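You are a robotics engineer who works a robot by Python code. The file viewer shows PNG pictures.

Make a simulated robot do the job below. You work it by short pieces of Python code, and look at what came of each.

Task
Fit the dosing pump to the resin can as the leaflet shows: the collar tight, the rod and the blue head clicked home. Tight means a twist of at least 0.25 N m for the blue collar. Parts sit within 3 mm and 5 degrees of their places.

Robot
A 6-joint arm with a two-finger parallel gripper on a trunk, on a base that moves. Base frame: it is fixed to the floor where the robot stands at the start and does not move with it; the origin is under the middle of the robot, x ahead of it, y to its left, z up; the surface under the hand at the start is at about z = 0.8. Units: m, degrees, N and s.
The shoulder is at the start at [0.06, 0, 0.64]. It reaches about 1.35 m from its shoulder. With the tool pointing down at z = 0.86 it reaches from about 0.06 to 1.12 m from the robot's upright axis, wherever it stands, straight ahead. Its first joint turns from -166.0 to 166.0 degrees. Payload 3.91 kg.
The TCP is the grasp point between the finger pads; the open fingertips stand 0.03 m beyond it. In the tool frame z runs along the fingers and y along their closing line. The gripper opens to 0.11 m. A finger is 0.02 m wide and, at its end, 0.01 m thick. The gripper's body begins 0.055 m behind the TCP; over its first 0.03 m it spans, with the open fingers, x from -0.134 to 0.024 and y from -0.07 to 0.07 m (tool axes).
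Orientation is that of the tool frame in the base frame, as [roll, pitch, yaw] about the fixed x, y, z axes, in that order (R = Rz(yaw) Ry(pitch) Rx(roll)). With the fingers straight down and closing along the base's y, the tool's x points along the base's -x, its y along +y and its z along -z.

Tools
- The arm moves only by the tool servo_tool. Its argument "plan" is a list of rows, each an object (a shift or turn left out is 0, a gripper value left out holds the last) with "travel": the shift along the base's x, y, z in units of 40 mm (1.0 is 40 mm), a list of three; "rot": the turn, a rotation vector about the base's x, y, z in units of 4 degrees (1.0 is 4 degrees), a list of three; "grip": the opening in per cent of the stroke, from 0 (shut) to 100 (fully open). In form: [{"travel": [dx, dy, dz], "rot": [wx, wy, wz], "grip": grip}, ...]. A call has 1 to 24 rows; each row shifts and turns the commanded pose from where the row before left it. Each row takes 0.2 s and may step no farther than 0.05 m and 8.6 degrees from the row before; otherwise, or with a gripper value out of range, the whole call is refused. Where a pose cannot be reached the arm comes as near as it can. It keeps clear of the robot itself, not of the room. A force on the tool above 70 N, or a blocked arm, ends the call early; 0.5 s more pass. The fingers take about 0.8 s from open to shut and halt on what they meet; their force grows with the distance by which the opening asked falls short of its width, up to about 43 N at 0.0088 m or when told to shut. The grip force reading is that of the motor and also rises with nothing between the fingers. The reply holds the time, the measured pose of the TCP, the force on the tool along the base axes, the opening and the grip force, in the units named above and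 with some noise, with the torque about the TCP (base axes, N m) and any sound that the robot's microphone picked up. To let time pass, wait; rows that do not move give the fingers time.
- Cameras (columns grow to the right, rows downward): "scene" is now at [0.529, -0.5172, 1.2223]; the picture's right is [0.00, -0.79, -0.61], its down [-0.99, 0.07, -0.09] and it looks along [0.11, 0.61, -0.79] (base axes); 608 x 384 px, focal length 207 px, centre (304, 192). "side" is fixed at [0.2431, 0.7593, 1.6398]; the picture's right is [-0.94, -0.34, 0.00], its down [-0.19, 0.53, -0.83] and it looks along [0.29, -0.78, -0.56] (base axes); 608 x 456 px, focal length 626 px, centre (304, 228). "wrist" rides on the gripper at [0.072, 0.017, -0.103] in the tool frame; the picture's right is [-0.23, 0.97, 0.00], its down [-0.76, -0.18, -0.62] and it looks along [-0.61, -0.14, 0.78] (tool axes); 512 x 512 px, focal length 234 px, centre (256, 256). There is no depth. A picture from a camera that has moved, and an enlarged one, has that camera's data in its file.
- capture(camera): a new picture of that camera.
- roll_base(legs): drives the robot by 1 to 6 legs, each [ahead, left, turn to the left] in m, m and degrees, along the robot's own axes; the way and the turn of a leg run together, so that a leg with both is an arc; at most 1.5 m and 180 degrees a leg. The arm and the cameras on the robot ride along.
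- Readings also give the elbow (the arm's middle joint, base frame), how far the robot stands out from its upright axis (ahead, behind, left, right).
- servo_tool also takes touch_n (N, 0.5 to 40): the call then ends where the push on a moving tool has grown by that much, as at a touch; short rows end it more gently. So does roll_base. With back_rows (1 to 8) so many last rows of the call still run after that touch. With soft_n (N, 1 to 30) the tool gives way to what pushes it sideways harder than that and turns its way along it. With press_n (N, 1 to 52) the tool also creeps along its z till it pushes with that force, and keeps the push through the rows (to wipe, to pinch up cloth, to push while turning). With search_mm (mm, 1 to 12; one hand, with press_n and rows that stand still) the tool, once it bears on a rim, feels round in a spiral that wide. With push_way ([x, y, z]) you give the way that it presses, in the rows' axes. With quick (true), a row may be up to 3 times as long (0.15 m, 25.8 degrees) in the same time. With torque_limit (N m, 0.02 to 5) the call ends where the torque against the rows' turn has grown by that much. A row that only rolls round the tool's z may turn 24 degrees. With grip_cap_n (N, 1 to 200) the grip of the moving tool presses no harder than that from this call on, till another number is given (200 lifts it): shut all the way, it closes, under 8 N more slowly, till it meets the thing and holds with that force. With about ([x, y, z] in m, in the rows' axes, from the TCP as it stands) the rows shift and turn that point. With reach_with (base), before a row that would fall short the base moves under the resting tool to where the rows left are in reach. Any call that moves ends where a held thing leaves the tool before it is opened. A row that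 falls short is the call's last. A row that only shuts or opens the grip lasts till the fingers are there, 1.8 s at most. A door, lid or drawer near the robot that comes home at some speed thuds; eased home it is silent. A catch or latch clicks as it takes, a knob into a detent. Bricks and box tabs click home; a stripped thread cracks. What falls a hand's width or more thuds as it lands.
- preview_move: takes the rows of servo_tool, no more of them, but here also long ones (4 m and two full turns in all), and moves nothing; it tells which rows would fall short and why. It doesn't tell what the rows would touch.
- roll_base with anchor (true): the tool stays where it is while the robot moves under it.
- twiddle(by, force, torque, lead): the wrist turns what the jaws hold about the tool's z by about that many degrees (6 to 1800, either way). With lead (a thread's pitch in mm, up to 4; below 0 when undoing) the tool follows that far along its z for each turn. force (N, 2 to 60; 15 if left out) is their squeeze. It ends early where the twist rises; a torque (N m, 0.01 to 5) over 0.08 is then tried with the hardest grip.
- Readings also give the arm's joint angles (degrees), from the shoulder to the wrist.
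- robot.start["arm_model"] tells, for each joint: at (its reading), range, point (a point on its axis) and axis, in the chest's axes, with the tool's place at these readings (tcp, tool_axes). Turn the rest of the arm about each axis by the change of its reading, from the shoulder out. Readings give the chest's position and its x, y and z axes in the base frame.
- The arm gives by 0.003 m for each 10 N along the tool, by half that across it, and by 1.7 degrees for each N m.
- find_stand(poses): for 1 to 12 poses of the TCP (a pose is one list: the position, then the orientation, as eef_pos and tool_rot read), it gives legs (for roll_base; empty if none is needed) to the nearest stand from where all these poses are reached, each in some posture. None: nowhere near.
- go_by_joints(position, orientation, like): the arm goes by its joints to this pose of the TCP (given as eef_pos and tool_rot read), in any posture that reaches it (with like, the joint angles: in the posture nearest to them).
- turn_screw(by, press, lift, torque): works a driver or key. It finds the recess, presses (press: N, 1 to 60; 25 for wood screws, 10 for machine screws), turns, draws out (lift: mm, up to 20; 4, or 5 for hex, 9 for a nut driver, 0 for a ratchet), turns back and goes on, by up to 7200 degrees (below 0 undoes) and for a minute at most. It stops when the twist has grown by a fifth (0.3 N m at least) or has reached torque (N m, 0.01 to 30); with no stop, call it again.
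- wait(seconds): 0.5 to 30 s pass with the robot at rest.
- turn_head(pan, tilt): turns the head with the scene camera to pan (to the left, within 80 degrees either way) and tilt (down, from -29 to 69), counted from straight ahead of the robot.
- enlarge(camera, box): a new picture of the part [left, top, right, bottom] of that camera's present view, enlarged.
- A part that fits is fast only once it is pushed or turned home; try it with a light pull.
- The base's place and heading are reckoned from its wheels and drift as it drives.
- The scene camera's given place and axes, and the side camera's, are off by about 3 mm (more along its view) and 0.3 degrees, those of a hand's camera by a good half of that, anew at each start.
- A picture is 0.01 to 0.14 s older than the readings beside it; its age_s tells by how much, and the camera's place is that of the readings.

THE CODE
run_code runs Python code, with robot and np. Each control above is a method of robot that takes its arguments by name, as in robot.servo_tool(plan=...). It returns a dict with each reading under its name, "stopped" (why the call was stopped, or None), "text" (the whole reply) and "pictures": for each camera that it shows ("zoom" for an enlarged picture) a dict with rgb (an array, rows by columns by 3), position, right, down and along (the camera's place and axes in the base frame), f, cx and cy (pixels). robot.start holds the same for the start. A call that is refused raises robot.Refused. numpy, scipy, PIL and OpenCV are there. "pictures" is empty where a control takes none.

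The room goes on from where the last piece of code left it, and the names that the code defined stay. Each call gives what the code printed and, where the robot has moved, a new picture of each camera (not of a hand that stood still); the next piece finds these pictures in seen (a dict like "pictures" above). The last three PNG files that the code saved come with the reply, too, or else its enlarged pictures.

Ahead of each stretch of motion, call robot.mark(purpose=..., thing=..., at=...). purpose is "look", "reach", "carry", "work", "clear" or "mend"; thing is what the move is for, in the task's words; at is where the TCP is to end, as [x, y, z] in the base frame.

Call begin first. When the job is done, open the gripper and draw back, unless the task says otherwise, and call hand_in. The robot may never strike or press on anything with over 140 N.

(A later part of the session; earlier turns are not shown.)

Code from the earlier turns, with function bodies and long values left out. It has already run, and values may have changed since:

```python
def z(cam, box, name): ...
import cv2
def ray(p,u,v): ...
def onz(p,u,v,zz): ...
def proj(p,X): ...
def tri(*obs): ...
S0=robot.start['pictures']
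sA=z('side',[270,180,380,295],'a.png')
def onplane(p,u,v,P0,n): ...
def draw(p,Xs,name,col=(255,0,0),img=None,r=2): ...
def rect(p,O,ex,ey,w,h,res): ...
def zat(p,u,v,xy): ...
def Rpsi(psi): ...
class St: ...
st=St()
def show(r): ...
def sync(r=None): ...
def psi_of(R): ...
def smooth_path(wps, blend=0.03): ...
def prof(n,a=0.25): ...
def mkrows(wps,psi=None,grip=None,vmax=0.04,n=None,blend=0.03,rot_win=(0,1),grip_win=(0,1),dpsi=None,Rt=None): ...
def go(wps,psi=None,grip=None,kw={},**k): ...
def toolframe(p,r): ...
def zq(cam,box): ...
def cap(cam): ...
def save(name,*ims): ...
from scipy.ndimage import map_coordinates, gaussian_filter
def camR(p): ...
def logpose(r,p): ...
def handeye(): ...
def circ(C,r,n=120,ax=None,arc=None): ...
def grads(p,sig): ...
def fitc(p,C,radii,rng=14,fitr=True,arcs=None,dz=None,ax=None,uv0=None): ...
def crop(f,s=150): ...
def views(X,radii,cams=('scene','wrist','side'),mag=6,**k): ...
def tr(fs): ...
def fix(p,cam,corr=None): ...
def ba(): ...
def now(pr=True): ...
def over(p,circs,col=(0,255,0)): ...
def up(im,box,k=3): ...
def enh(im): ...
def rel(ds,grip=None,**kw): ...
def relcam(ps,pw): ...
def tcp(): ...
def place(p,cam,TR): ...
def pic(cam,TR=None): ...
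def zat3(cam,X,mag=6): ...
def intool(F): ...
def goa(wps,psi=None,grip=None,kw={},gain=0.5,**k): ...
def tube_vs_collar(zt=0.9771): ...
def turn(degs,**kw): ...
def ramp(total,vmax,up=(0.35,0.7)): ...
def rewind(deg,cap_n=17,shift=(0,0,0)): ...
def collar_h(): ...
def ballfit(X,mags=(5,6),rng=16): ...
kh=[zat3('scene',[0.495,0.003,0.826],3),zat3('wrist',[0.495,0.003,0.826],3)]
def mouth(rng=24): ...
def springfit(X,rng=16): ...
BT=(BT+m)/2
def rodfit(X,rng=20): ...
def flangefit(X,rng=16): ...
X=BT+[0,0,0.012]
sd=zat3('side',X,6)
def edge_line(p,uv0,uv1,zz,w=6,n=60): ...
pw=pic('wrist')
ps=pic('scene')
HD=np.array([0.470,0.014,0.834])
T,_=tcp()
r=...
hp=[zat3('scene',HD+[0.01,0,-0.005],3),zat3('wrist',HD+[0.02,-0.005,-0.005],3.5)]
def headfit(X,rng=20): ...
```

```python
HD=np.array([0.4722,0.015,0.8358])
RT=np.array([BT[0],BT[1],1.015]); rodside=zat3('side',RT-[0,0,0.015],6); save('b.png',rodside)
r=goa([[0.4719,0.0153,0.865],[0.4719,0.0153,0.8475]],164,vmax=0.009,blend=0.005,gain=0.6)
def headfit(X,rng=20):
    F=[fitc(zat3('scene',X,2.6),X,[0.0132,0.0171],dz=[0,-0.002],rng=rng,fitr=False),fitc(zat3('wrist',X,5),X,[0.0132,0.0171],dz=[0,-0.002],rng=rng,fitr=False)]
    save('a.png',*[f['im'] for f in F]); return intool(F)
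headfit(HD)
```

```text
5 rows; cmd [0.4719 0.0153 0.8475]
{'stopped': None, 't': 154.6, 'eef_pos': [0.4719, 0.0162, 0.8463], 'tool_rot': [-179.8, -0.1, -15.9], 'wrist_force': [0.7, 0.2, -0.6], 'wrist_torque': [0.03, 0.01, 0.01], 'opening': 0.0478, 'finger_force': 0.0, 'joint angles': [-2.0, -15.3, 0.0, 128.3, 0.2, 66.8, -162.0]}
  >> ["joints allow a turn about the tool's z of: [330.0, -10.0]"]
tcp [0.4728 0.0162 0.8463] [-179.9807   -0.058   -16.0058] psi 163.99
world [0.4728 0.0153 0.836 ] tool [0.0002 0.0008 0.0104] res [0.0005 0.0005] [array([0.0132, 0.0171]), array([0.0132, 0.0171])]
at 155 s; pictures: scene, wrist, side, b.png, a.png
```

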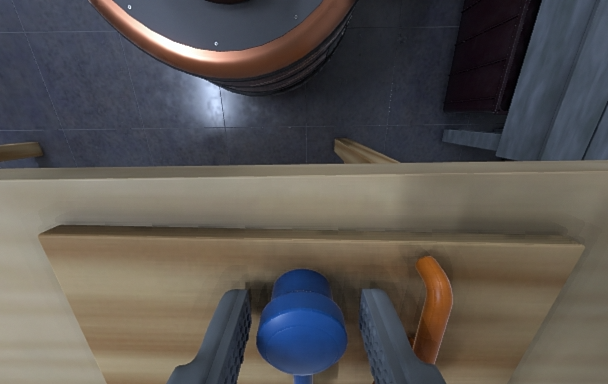

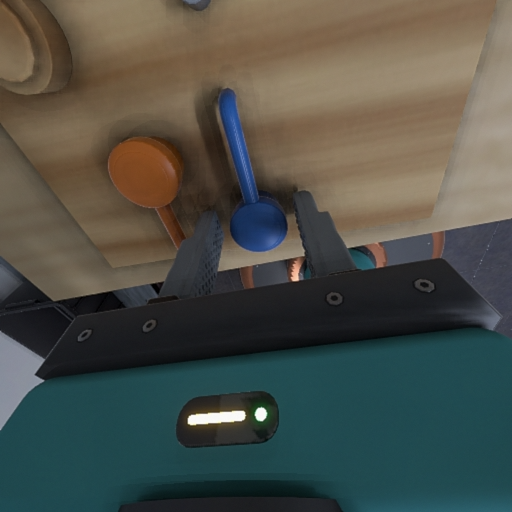

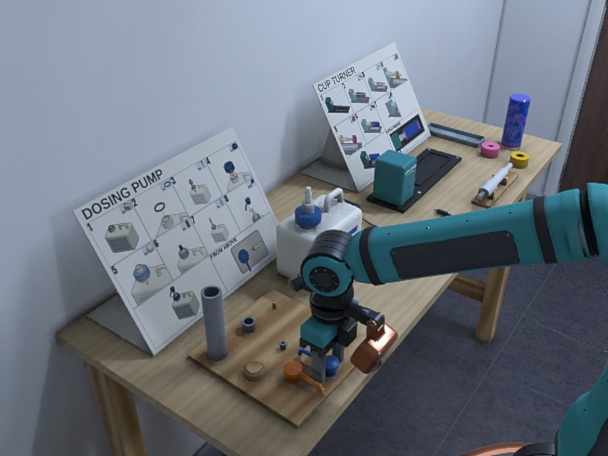

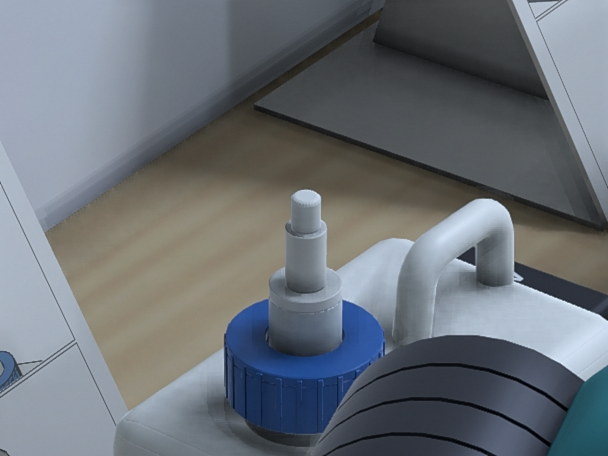

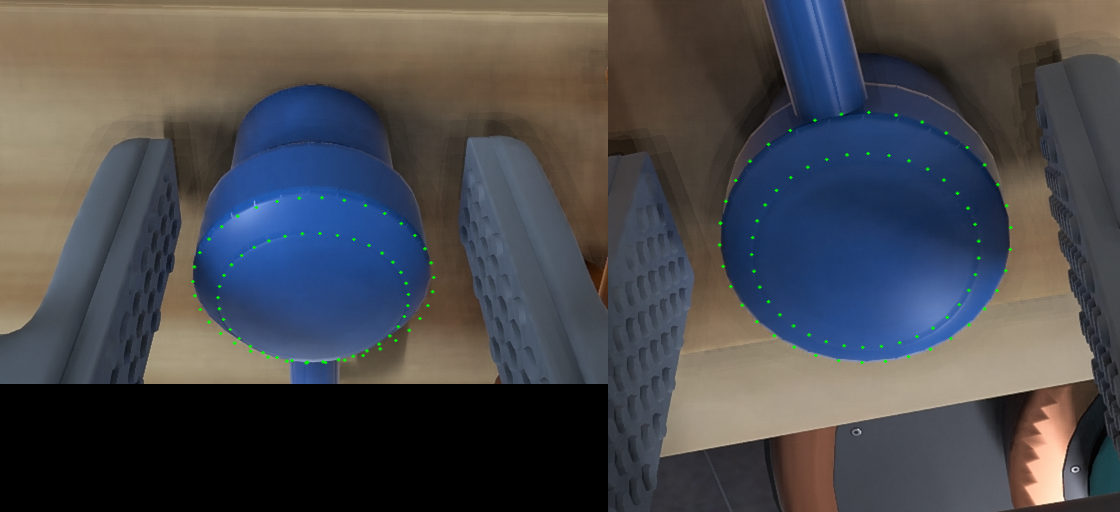

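```python
r=robot.servo_tool(plan=[{'grip':0}],grip_cap_n=35); st.r=r; st.g=0; show(r); T,Rt=now()
hw,headT=headfit(T+Rt@[0,0,0.0104],rng=12)
pw=zat3('wrist',T+Rt@[0.035,0,0.018],3.2)
def spout_dir(pw,T,Rt):
    out=[]
    for sy in (-1,1):
        a=proj(pw,T+Rt@[0.021,sy*0.004,0.0175]); b=proj(pw,T+Rt@[0.050,sy*0.004,0.019])
        ang,A,Bq,sd=edge_line(pw,a,b,(T+Rt@[0.035,0,0.018])[2],w=12); out.append((Rt.T@(A-T),Rt.T@(Bq-T),sd))
    return out
o=spout_dir(pw,T,Rt); print(o)
mid0=(o[0][0]+o[1][0])/2; mid1=(o[0][1]+o[1][1])/2
print('dir in tool',np.degrees(np.arctan2(mid1[1]-mid0[1],mid1[0]-mid0[0])),np.degrees(np.arctan2(mid1[1]-headT[1],mid1[0]-headT[0])))
save('b.png',draw(pw,[T+Rt@x for oo in o for x in oo[:2]],None))
```

```text
{'stopped': None, 't': 155.6, 'eef_pos': [0.4721, 0.0147, 0.8463], 'tool_rot': [-179.9, 0.2, -16.0], 'wrist_force': [-0.5, -0.4, 1.0], 'wrist_torque': [0.0, 0.02, 0.03], 'opening': 0.032, 'finger_force': 33.3, 'joint angles': [-1.9, -15.3, 0.0, 128.2, 0.2, 67.0, -162.2]}
  >> ['mean force: [-0.08, 0.13, 0.19]', "joints allow a turn about the tool's z of: [330.0, -10.0]"]
tcp [0.4728 0.015  0.8469] [-179.9647    0.0101  -16.039 ] psi 163.96
world [0.4725 0.0156 0.8365] tool [-0.0005 -0.0005  0.0104] res [0.0005 0.0005] [array([0.0132, 0.0171]), array([0.0132, 0.0171])]
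[(array([ 0.0208, -0.0043,  0.018 ]), array([ 0.0502, -0.0045,  0.018 ]), np.float64(0.8506989408117858)), (array([0.0208, 0.004 , 0.018 ]), array([0.0502, 0.0038, 0.018 ]), np.float64(0.6275615757276478))]
dir in tool -0.36921869884049885 0.13845327536107455
at 156 s; pictures: scene, wrist, side, a.png, b.png
```

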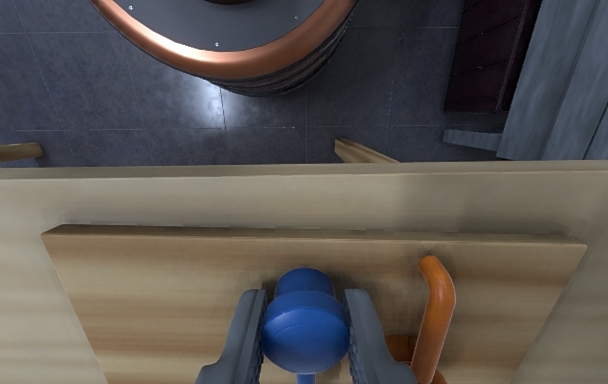

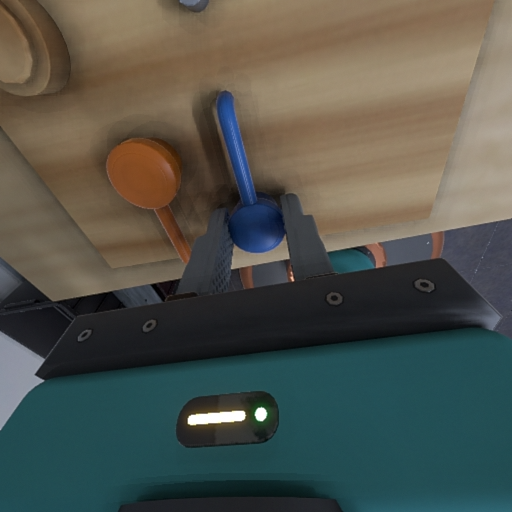

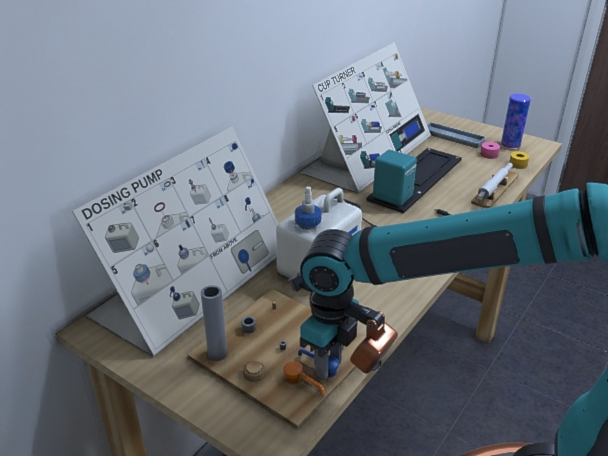

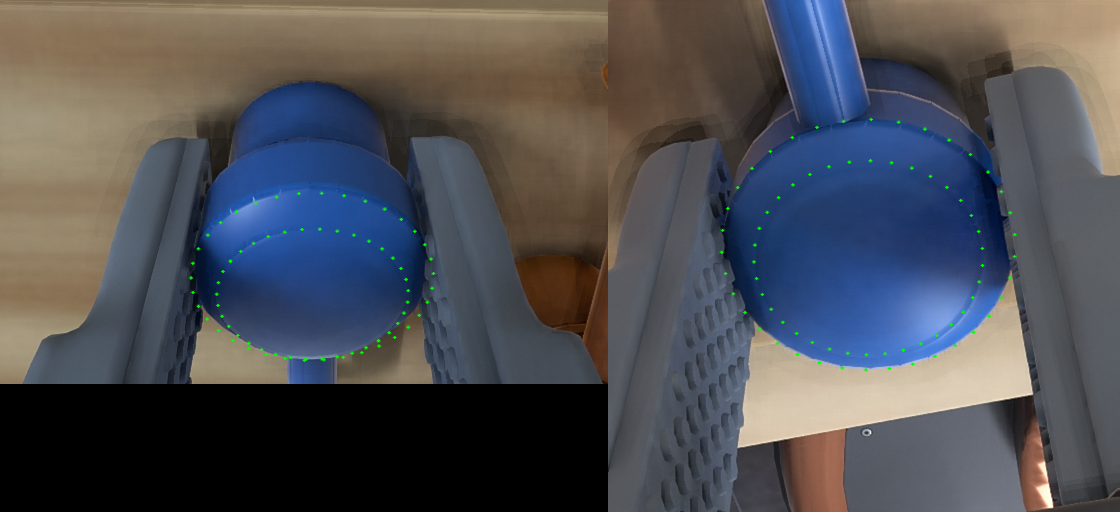

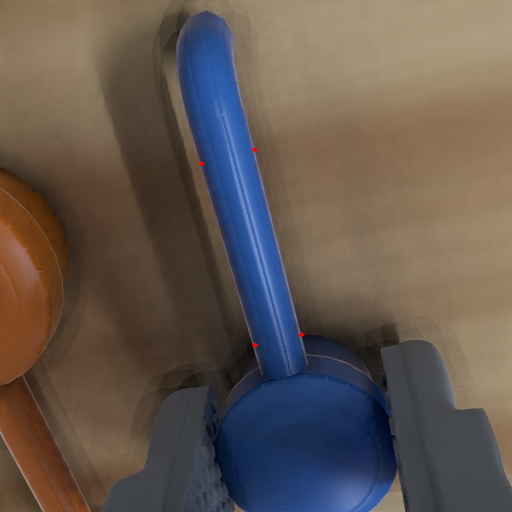

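```python
RT=np.array([0.6056,-0.2508,1.0152])
robot.mark(purpose='carry',thing='blue head',at=[RT[0],RT[1],1.04])
T,Rt=tcp(); st.p=T; st.R=Rpsi(163.96)
rows,pe,_=mkrows([[T[0],T[1],1.095],[RT[0],RT[1],1.095],[RT[0],RT[1],1.062]],163.96,n=24,blend=0.09)
w=np.array([0,0,6.0]+[8.5]*20+[5.4]); print(w.sum())
zc=np.cumsum([r_['travel'][2]*0.04 for r_ in rows]); print(zc[:6])
rows[0]['travel'][2]+=0.005/0.04; rows[1]['travel'][2]+=0.008/0.04; rows[2]['travel'][2]+=0.005/0.04
for i in (5,6,7): rows[i]['travel'][2]-=0.006/0.04
for r_,d in zip(rows,w): r_['rot']=[0,0,-d/4]
print(np.cumsum([r_['travel'] for r_ in rows],0)[[0,1,2,3,4,5,-5,-4,-3,-2,-1]]*0.04+T)
print(robot.preview_move(plan=rows)['text'])
r=robot.servo_tool(plan=rows); st.r=r; show(r); T,Rt=now()
X=RT+[0,0,0.003]
sp=[zat3('scene',X,4),zat3('wrist',X,6)]; save('b.png',*sp); sd=zat3('side',X,6); save('c.png',up(sd['rgb'],(204,108,404,328),3))
```

```text
181.4
[0.0051 0.015  0.0295 0.0487 0.0725 0.1006]
[[ 0.4728  0.015   0.857 ]
 [ 0.4728  0.015   0.8748]
 [ 0.4728  0.015   0.8943]
 [ 0.4728  0.015   0.9135]
 [ 0.4728  0.015   0.9374]
 [ 0.4728  0.015   0.9594]
 [ 0.5958 -0.2312  1.095 ]
 [ 0.6039 -0.2473  1.0906]
 [ 0.6056 -0.2508  1.077 ]
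 [ 0.6056 -0.2508  1.0671]
 [ 0.6056 -0.2508  1.062 ]]
every row is in reach
{'stopped': None, 't': 161.5, 'eef_pos': [0.6056, -0.252, 1.0607], 'tool_rot': [-179.7, -0.2, 163.2], 'wrist_force': [-0.2, 0.9, 1.0], 'wrist_torque': [0.0, 0.0, 0.04], 'opening': 0.032, 'finger_force': 33.8, 'joint angles': [24.8, 0.4, 0.0, 90.7, -0.3, 88.9, -7.8]}
  >> ["joints allow a turn about the tool's z of: [180.0, -160.0]"]
tcp [ 0.6052 -0.2525  1.0605] [-179.8448   -0.2648  163.0152] psi -16.98
at 162 s; pictures: scene, wrist, side, b.png, c.png
```

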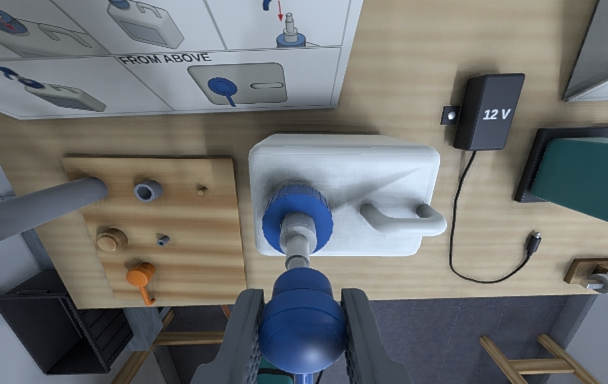

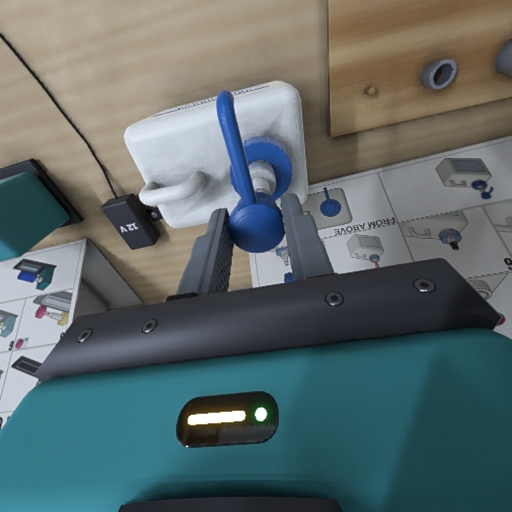

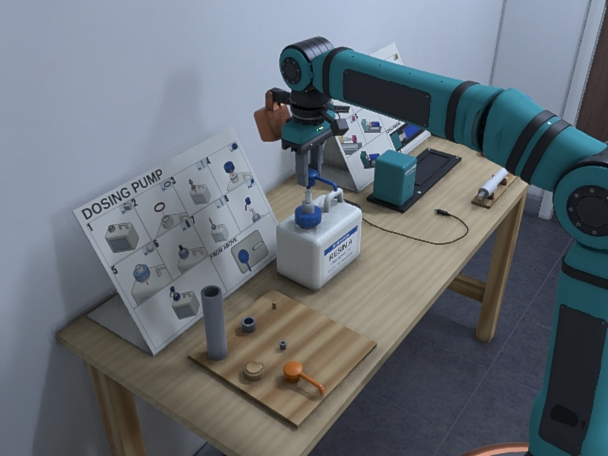

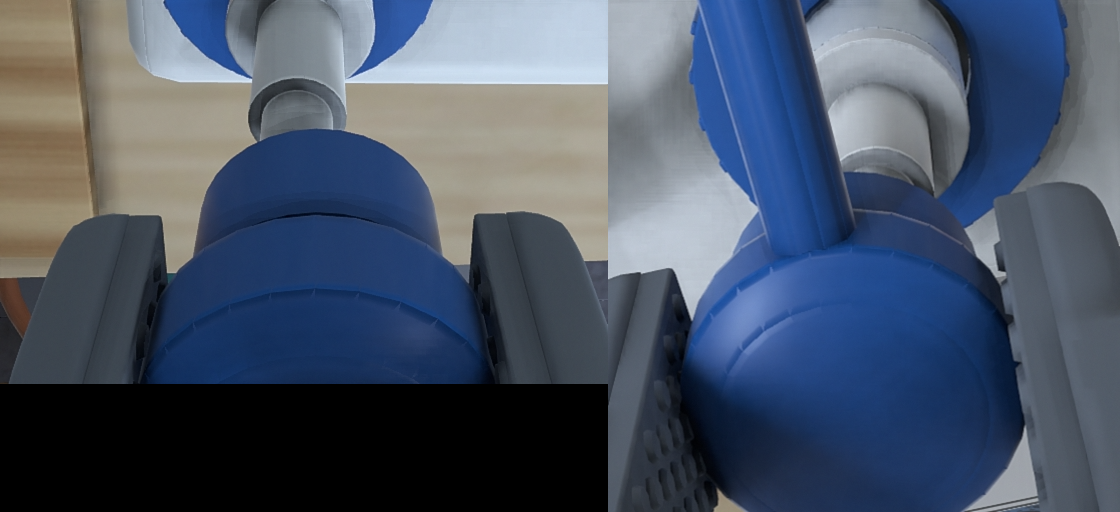

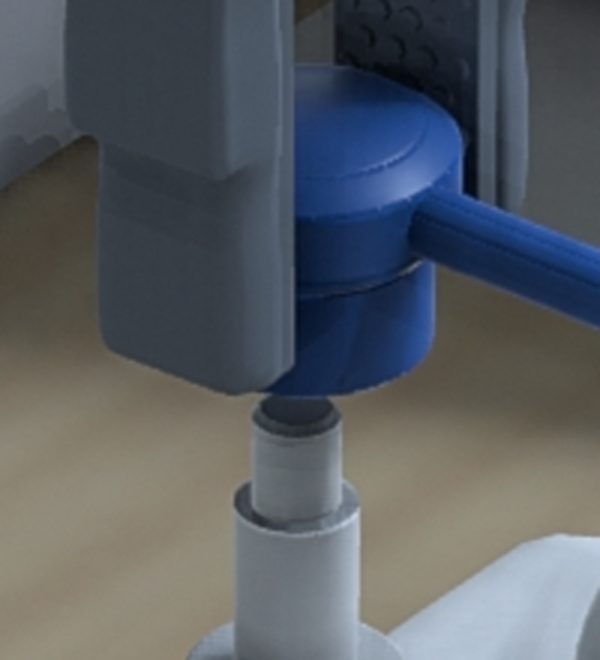

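```python
ps,pw=sp
SH=np.array([RT[0],RT[1],1.0027]); SK=T+Rt@[-0.0003,-0.0002,0.0383]
Fs=[fitc(ps,SH,[0.007,0.005],rng=14,fitr=False,arcs=[(-110,75),(-90,55)]),fitc(pw,SH,[0.007],rng=20,fitr=False,arcs=[(100,215)])]
a,aT=intool(Fs)
Fk=[fitc(ps,SK,[0.0135],rng=10,fitr=True,arcs=[(-85,50)]),fitc(pw,SK,[0.0135],rng=10,fitr=False,arcs=[(90,160)])]
b,bT=intool(Fk)
print('on known z: rod',[f['C'] for f in Fs],'skirt',[f['C'] for f in Fk],SK)
save('a.png',*[np.maximum(f['im'],g['im']) for f,g in zip(Fs,Fk)])
# side: lateral offsets
def lat(u,v,z): X=onz(sd,204+u/3,108+v/3,z); return X@np.array(sd['right'])
def latd(u,v,X): 
    o,d=ray(sd,204+u/3,108+v/3); t=((X-o)@sd['along'])/(d@sd['along']); return (o+t*d-X)@sd['right']
print('side rod tip',latd(297,430,RT),'skirt edge',latd(436,330,SK),'cap edge',latd(464,160,SK+[0,0,0.022]), (SK-RT)@sd['right'])
```

```text
world [ 0.606  -0.2495  1.0039] tool [-0.0001  0.0033  0.0566] res [0.0002 0.0002] [array([0.007, 0.005]), array([0.007])]
world [ 0.6058 -0.2523  1.0234] tool [-0.0006  0.0005  0.0372] res [0. 0.] [array([0.0142]), array([0.0135])]
on known z: rod [array([ 0.6051, -0.2489,  1.0027]), array([ 0.6064, -0.2499,  1.0027])] skirt [array([ 0.6047, -0.252 ,  1.0222]), array([ 0.6063, -0.2525,  1.0222])] [ 0.6053 -0.2528  1.0222]
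side rod tip -0.0012220905913970328 skirt edge 0.01299668884688454 cap edge 0.015823026694319346 0.0010147224075113936
at 162 s; pictures: a.png
```

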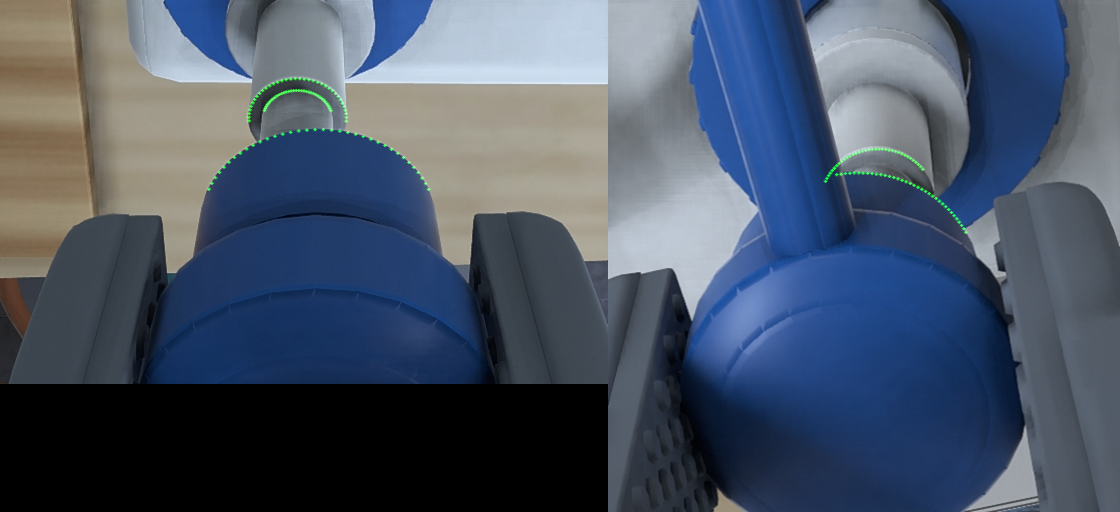

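```python
want=T+[0.0005,0.0033,0]
rows=[{'travel':list(np.array(d)/0.04),'rot':[0,0,a/4]} for d,a in (([0.0001,0.0012,-0.0015],-0.15),([0,0.0013,-0.002],-0.15),([0,0,-0.001],0))]
r=robot.servo_tool(plan=rows); st.r=r; show(r); T,Rt=now(); print('left',want-T)
def align():
    global sp,sd,SK
    T,Rt=tcp()
    sp=[zat3('scene',X,4),zat3('wrist',X,6)]; sd=zat3('side',X,6); save('c.png',up(sd['rgb'],(204,108,404,328),3))
    FLg=np.array([0.606,-0.2497,0.9822])
    Fs=[fitc(sp[0],[0.606,-0.2497,1.0035],[0.007],rng=14,fitr=False,arcs=[(-95,60)]),fitc(sp[1],FLg,[0.0122],rng=20,fitr=False,arcs=[(60,185)])]
    print('rod in tool (scene shoulder, wrist flange)',[Rt.T@(f['C']-T) for f in Fs])
    save('a.png',*[f['im'] for f in Fs])
align()
```

```text
{'stopped': None, 't': 162.6, 'eef_pos': [0.605, -0.2481, 1.0582], 'tool_rot': [-179.7, -0.2, 162.6], 'wrist_force': [1.4, -0.9, 0.3], 'wrist_torque': [0.03, 0.0, -0.01], 'opening': 0.032, 'finger_force': 33.8, 'joint angles': [24.4, 0.1, 0.0, 91.3, -0.3, 88.7, -7.0]}
  >> ["joints allow a turn about the tool's z of: [180.0, -160.0]"]
tcp [ 0.6045 -0.2484  1.0572] [-179.8416   -0.3303  162.5032] psi -17.5
left [ 0.0012 -0.0008  0.0033]
rod in tool (scene shoulder, wrist flange) [array([-0.0024, -0.0002,  0.0537]), array([-0.0017, -0.0001,  0.075 ])]
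at 163 s; pictures: scene, wrist, side, c.png, a.png
```

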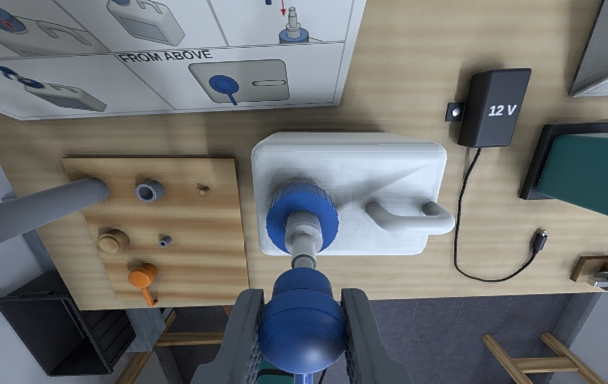

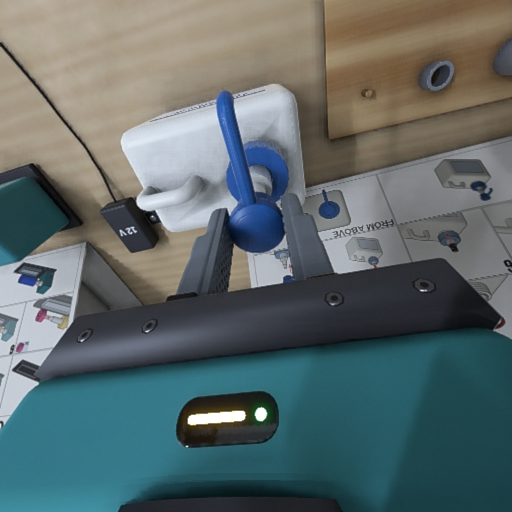

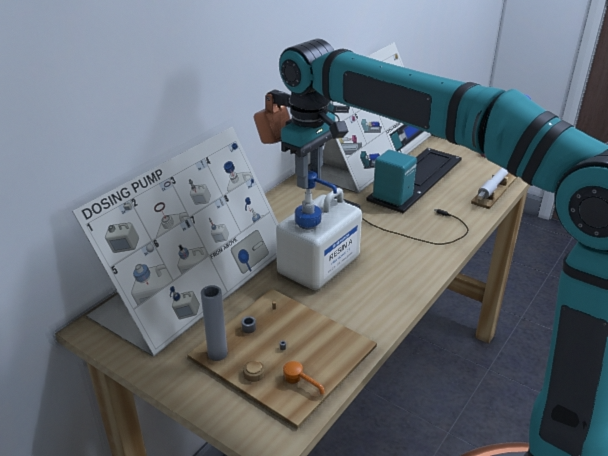

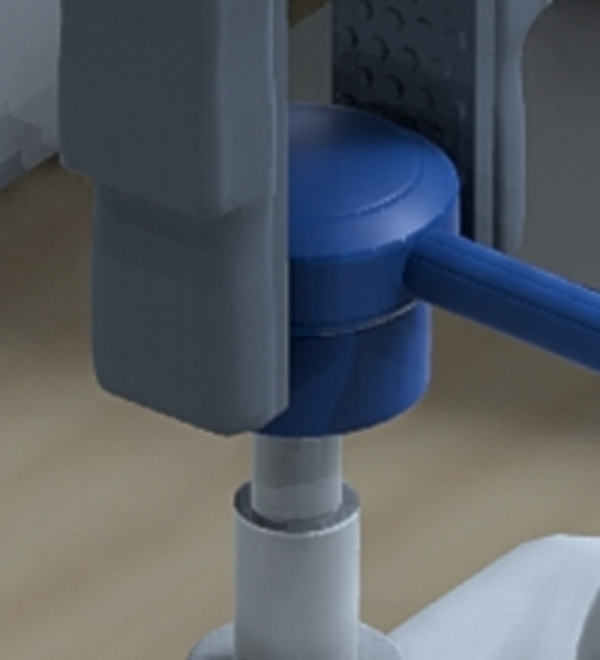

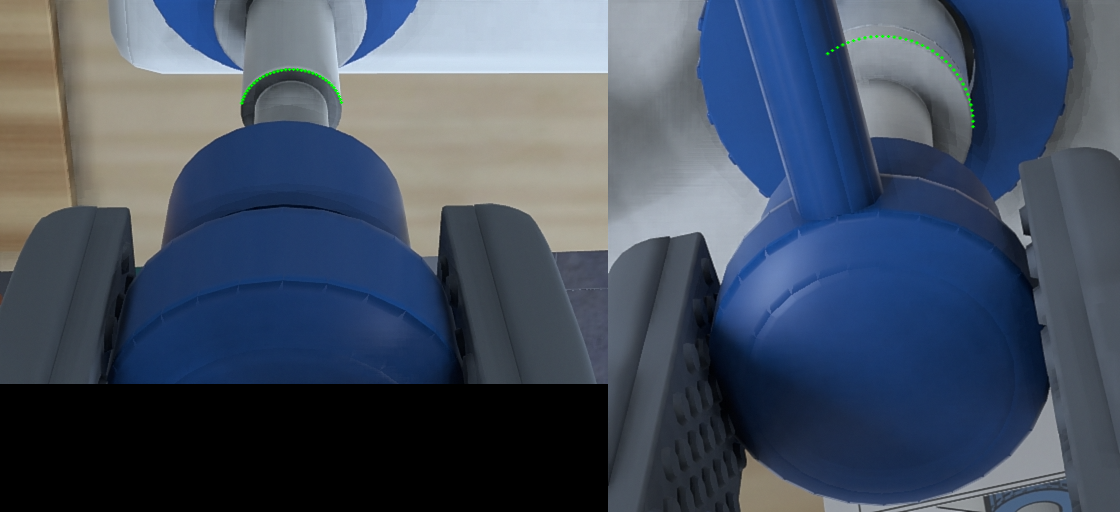

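```python
r=rel([[0.0007,-0.0005,-0.001]]+[[0,0,-0.0015]]*14,touch_n=6)
align()
```

```text
{'stopped': "stopped in row 11: the force on the tool changed by as much as was asked; the commanded pose now lies on the row's line, as far along as the tool got", 't': 165.4, 'eef_pos': [0.6054, -0.2494, 1.0458], 'tool_rot': [-179.8, -0.2, 162.6], 'wrist_force': [-0.2, 1.6, 0.0], 'wrist_torque': [0.02, -0.01, 0.01], 'opening': 0.032, 'finger_force': 34.0, 'joint angles': [24.5, 0.2, 0.0, 92.4, -0.2, 87.5, -7.1]}
  >> ["joints allow a turn about the tool's z of: [180.0, -160.0]", "stopped in row 11: the force on the tool changed by as much as was asked; the commanded pose now lies on the row's line, as far along as the tool got"]
tcp [ 0.6052 -0.2492  1.0462] [-179.968    -0.3463  162.5415] psi -17.46
rod in tool (scene shoulder, wrist flange) [array([-0.0028, -0.0021,  0.0427]), array([-0.0006,  0.0007,  0.064 ])]
at 165 s; pictures: scene, wrist, side, c.png, a.png
```

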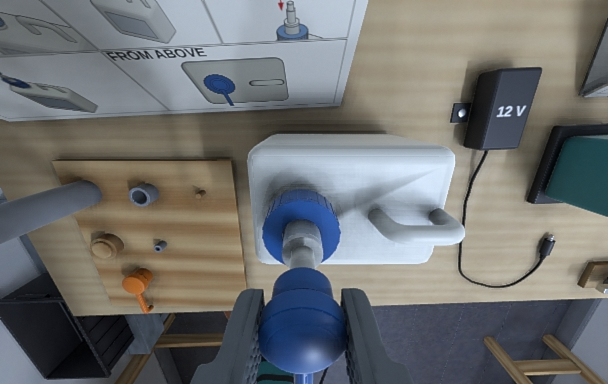

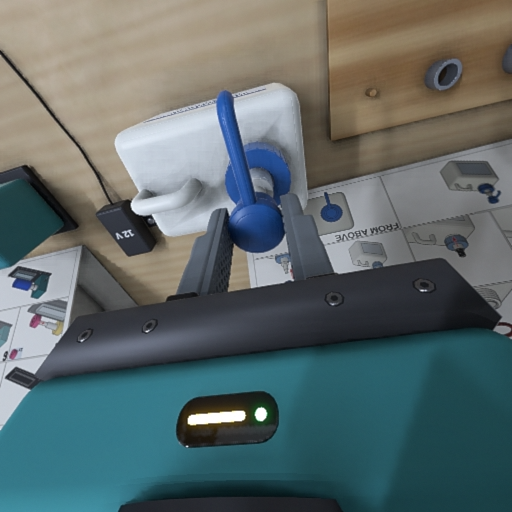

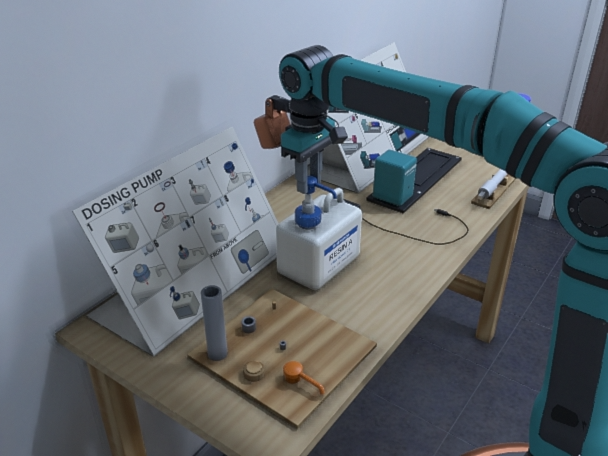

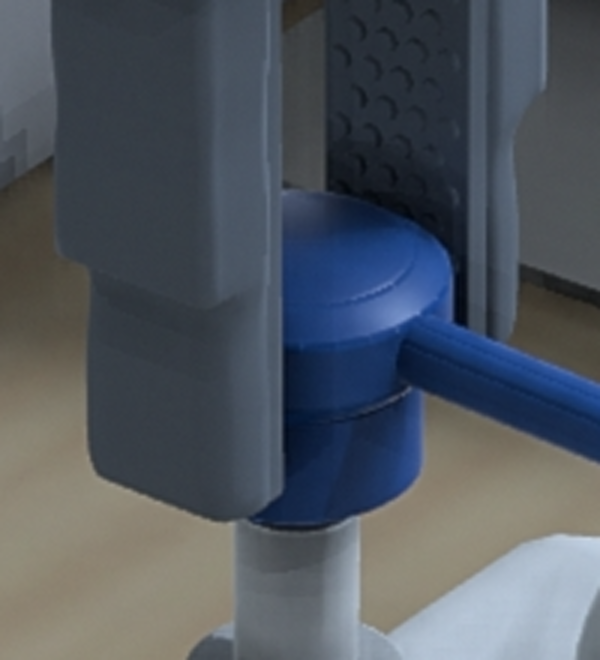

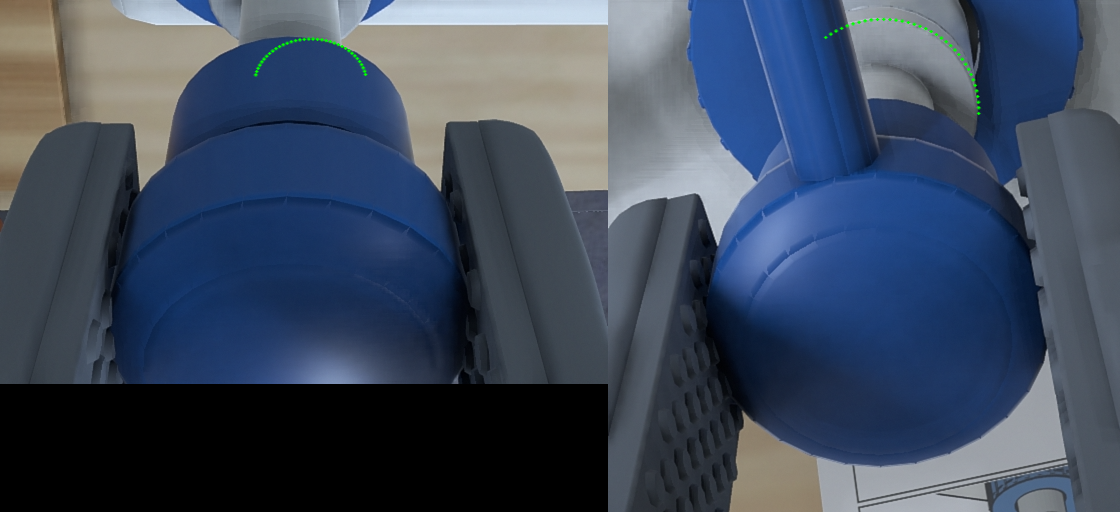

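```python
robot.mark(purpose='work',thing='blue head',at=[RT[0],RT[1],1.041])
r=rel([[0,0,-0.0015]]*9,touch_n=18)
align()
```

```text
{'stopped': None, 't': 167.4, 'eef_pos': [0.6051, -0.2496, 1.041], 'tool_rot': [-179.7, 0.0, 162.5], 'wrist_force': [1.5, -0.1, 17.7], 'wrist_torque': [-0.01, -0.06, -0.01], 'opening': 0.032, 'finger_force': 33.5, 'joint angles': [24.5, 0.2, 0.0, 93.1, -0.2, 86.6, -7.1]}
  >> ["joints allow a turn about the tool's z of: [180.0, -160.0]", 'heard: snap']
tcp [ 0.6044 -0.2489  1.0407] [-179.8463   -0.0166  162.5155] psi -17.48
rod in tool (scene shoulder, wrist flange) [array([0.0045, 0.0005, 0.0372]), array([-0.0007,  0.0006,  0.0585])]
at 167 s; pictures: scene, wrist, side, c.png, a.png
```

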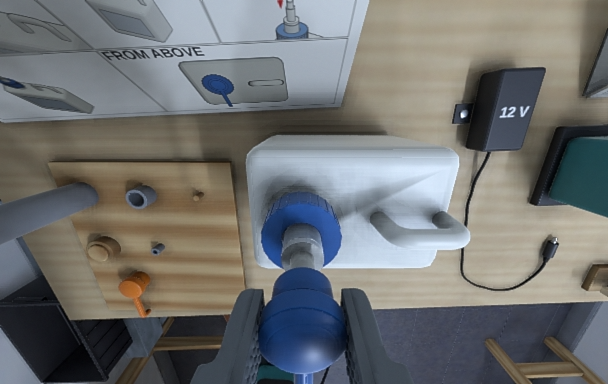

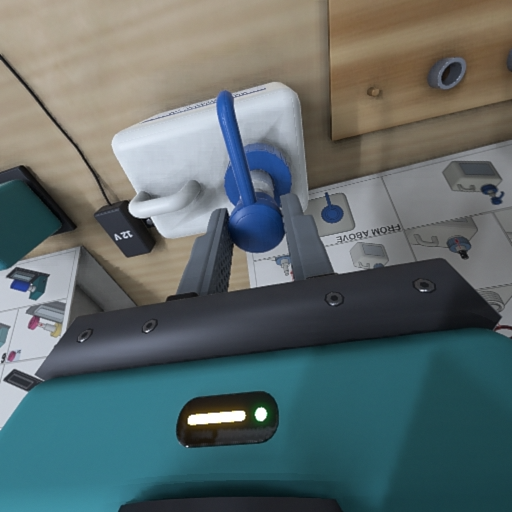

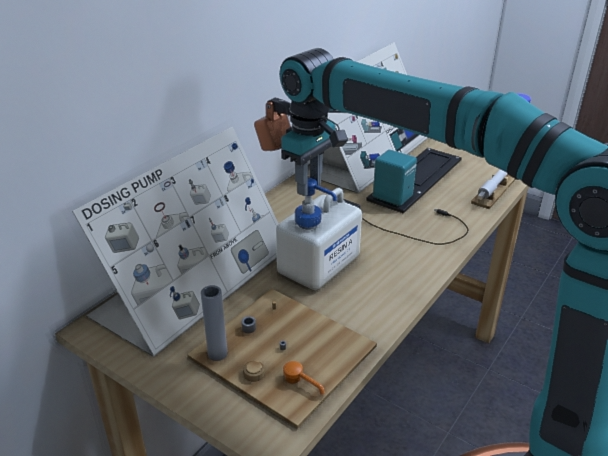

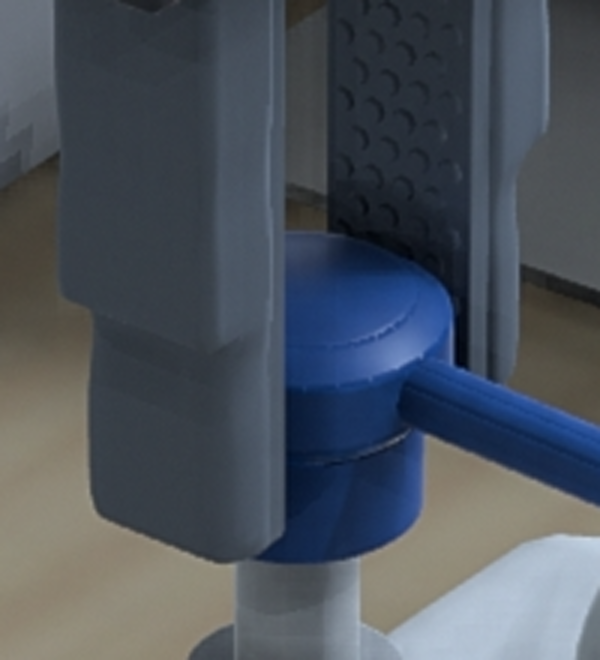

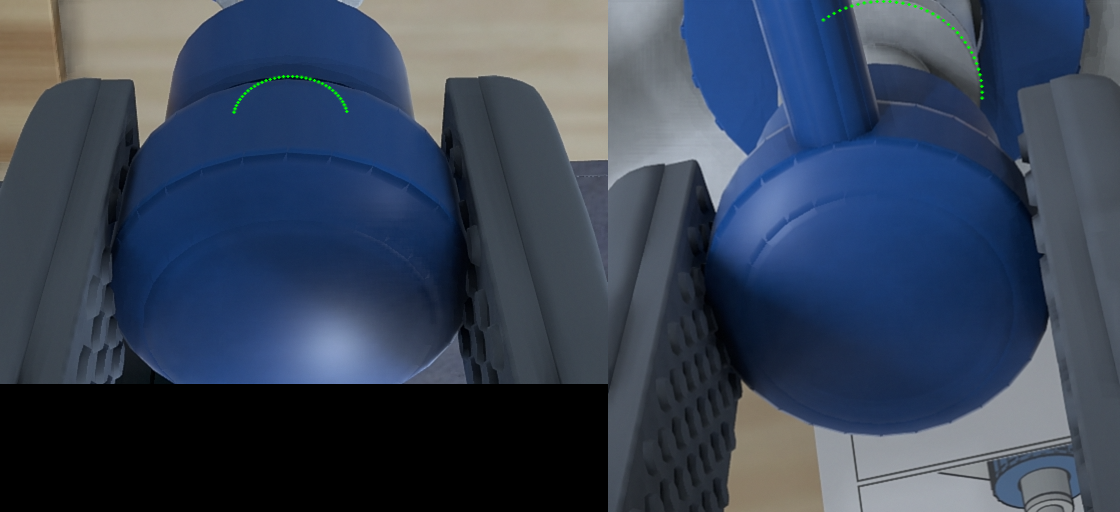

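```python
r=rel([[0,0,0.003],[0,0,0.003],[0,0,0.002],[0,0,0.0012],[0,0,0],[0,0,0],[0,0,0]])
sd=zat3('side',X,6); save('c.png',up(sd['rgb'],(204,108,404,328),3))
```

```text
{'stopped': None, 't': 168.9, 'eef_pos': [0.6051, -0.2497, 1.0411], 'tool_rot': [-179.8, -0.1, 162.5], 'wrist_force': [3.3, -0.2, -1.2], 'wrist_torque': [0.0, -0.1, 0.0], 'opening': 0.032, 'finger_force': 33.9, 'joint angles': [24.6, 0.1, 0.0, 93.1, -0.2, 86.8, -7.1]}
  >> ['mean force: [2.69, 0.15, -1.07]', "joints allow a turn about the tool's z of: [180.0, -160.0]"]
tcp [ 0.6047 -0.2498  1.0408] [-179.9268   -0.1556  162.4827] psi -17.52
at 169 s; pictures: scene, wrist, side, c.png
```

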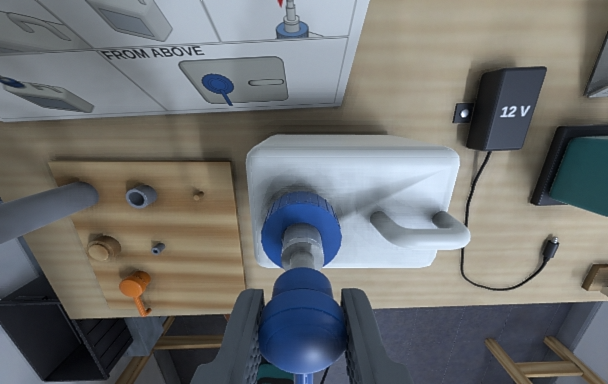

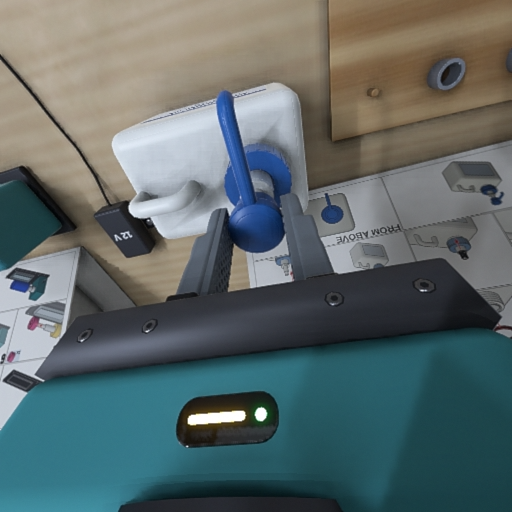

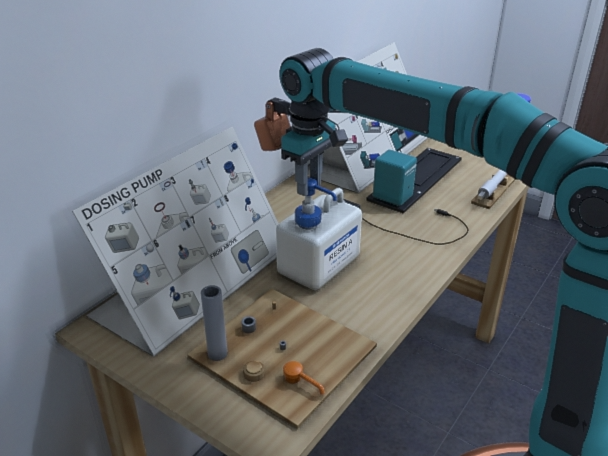

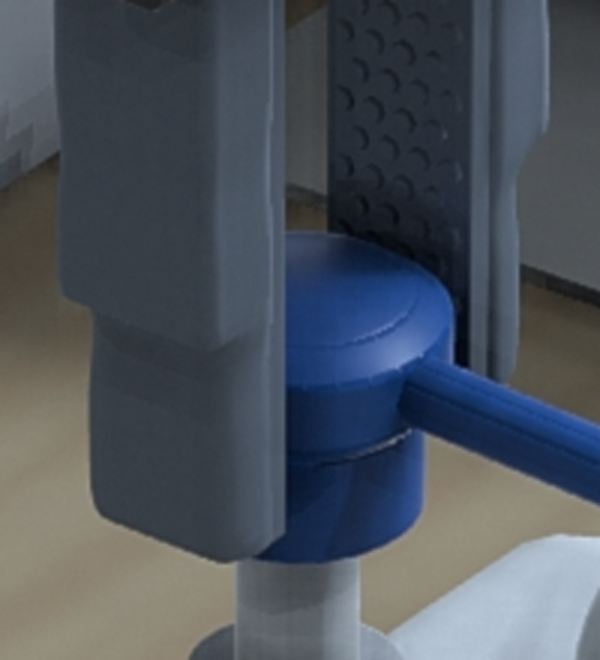

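```python
z0=tcp()[0][2]
r=rel([[0.0002,0,0.0015],[0,0,0],[0,0,0],[0,0,0]])
T,_=tcp()
if T[2]-z0<0.001 and r['wrist_force'][2]<-2:
    robot.mark(purpose='clear',thing='blue head',at=[0.54,-0.23,1.15])
    r=robot.servo_tool(plan=[{'grip':52}]); st.r=r; st.g=52
    T,_=tcp()
    r=goa([[T[0],T[1],1.11],[0.54,-0.23,1.15]],None,100,vmax=0.025,blend=0.035,grip_win=(0.3,1))
    X=np.array([0.59,-0.25,0.98])
    save('a.png',zat3('side',X-[0,0,0.03],3.5)); save('b.png',zat3('scene',X,2.2),zat3('wrist',X,3))
```

```text
{'stopped': None, 't': 169.8, 'eef_pos': [0.6051, -0.2498, 1.0411], 'tool_rot': [-179.8, -0.2, 162.6], 'wrist_force': [3.0, 0.3, -5.1], 'wrist_torque': [0.03, -0.1, -0.01], 'opening': 0.032, 'finger_force': 33.1, 'joint angles': [24.6, 0.1, 0.0, 93.0, -0.2, 86.9, -7.1]}
  >> ['mean force: [2.94, -1.03, -3.78]', "joints allow a turn about the tool's z of: [180.0, -160.0]"]
tcp [ 0.6047 -0.2498  1.0408] [-179.933    -0.2058  162.4832] psi -17.52
7 rows; cmd [ 0.54 -0.23  1.15]
{'stopped': None, 't': 172.8, 'eef_pos': [0.5403, -0.2293, 1.1528], 'tool_rot': [-179.8, -0.1, 162.6], 'wrist_force': [-0.3, -0.4, 0.8], 'wrist_torque': [0.02, -0.03, -0.01], 'opening': 0.1099, 'finger_force': 0.1, 'joint angles': [25.6, -4.9, 0.0, 86.6, -0.1, 98.3, -8.2]}
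  >> ["joints allow a turn about the tool's z of: [180.0, -160.0]"]
tcp [ 0.5408 -0.2298  1.1522] [-179.9525   -0.0515  162.5265] psi -17.47
at 173 s; pictures: scene, wrist, side, a.png, b.png
```

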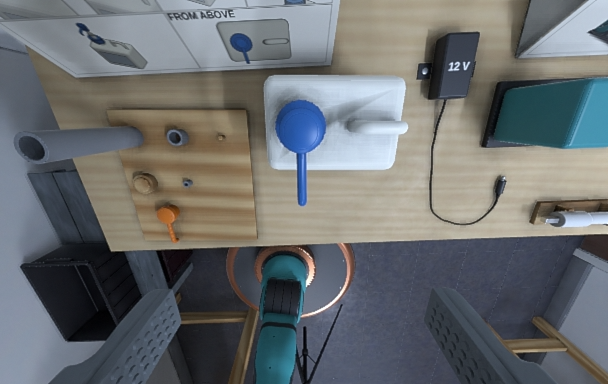

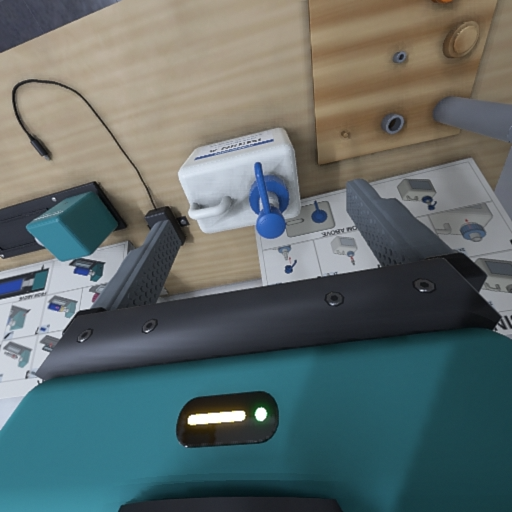

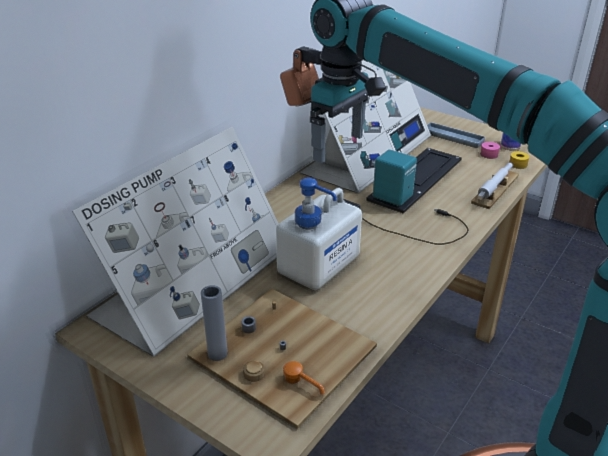

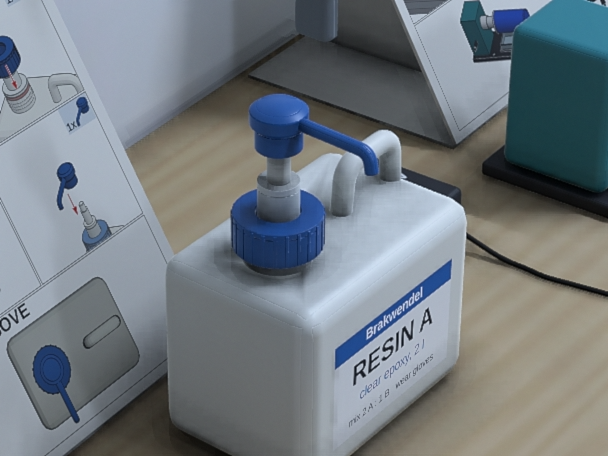

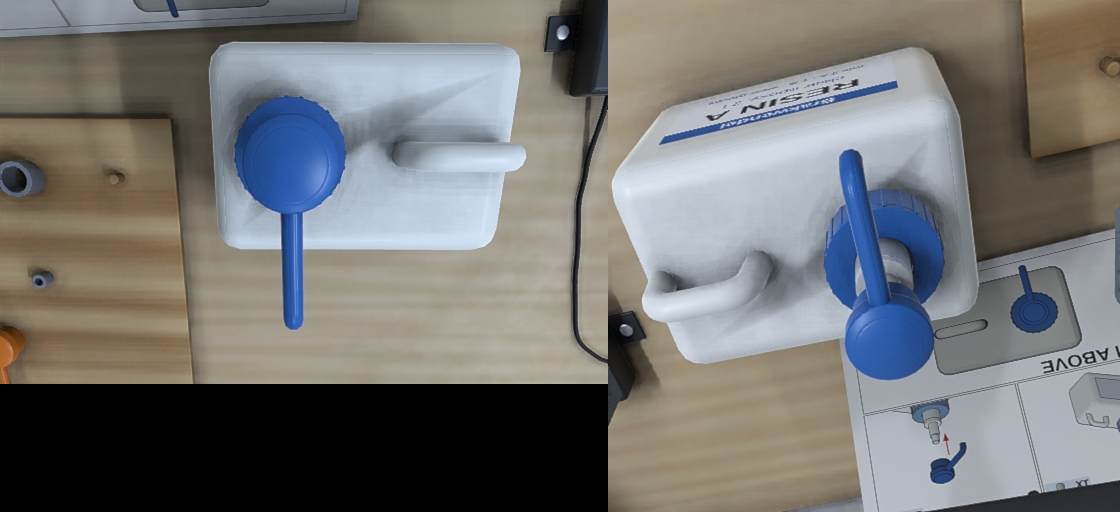

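```python
p=zat3('scene',X,2.2)
e1=edge_line(p,(281,222),(284,312),1.022,w=4); e2=edge_line(p,(303,222),(304,312),1.022,w=4)
c1=edge_line(p,(245,249),(475,247),0.92,w=5); c2=edge_line(p,(232,43),(495,43),0.92,w=5)
sp_=(e1[0]+e2[0])/2; cn=(c1[0]+c2[0])/2
print('spout',e1[0],e2[0],'can',c1[0],c2[0],'spout off square',(sp_-(cn-90)+180)%360-180)
save('a.png',S0['side'],cap('side'))
```

```text
spout 163.28504716235602 163.05471038645896 can -107.79464608037227 -107.76553637164409 spout off square 0.9499700004156466
at 173 s; pictures: a.png
```

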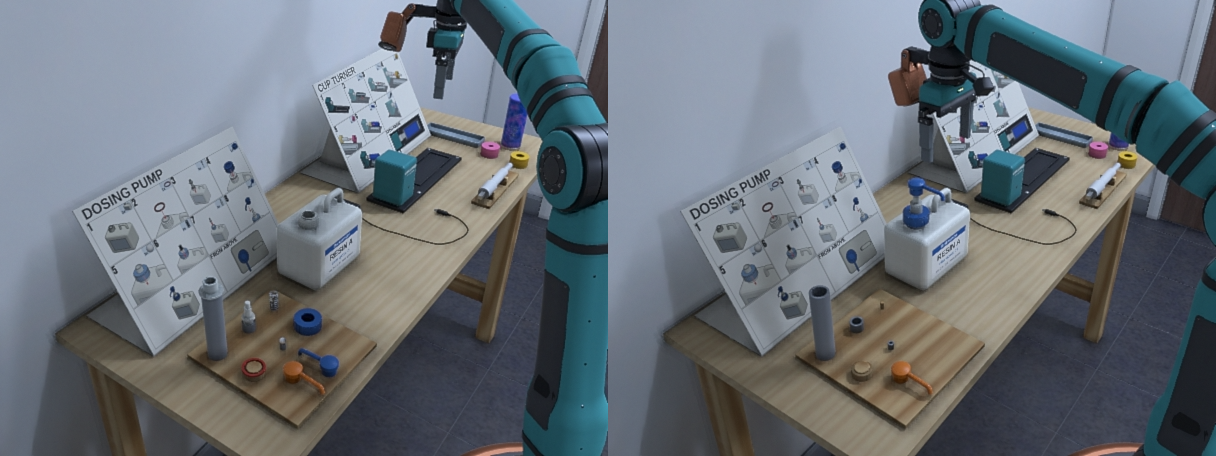

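Request:
hand_in()

```text
Handed in.
```

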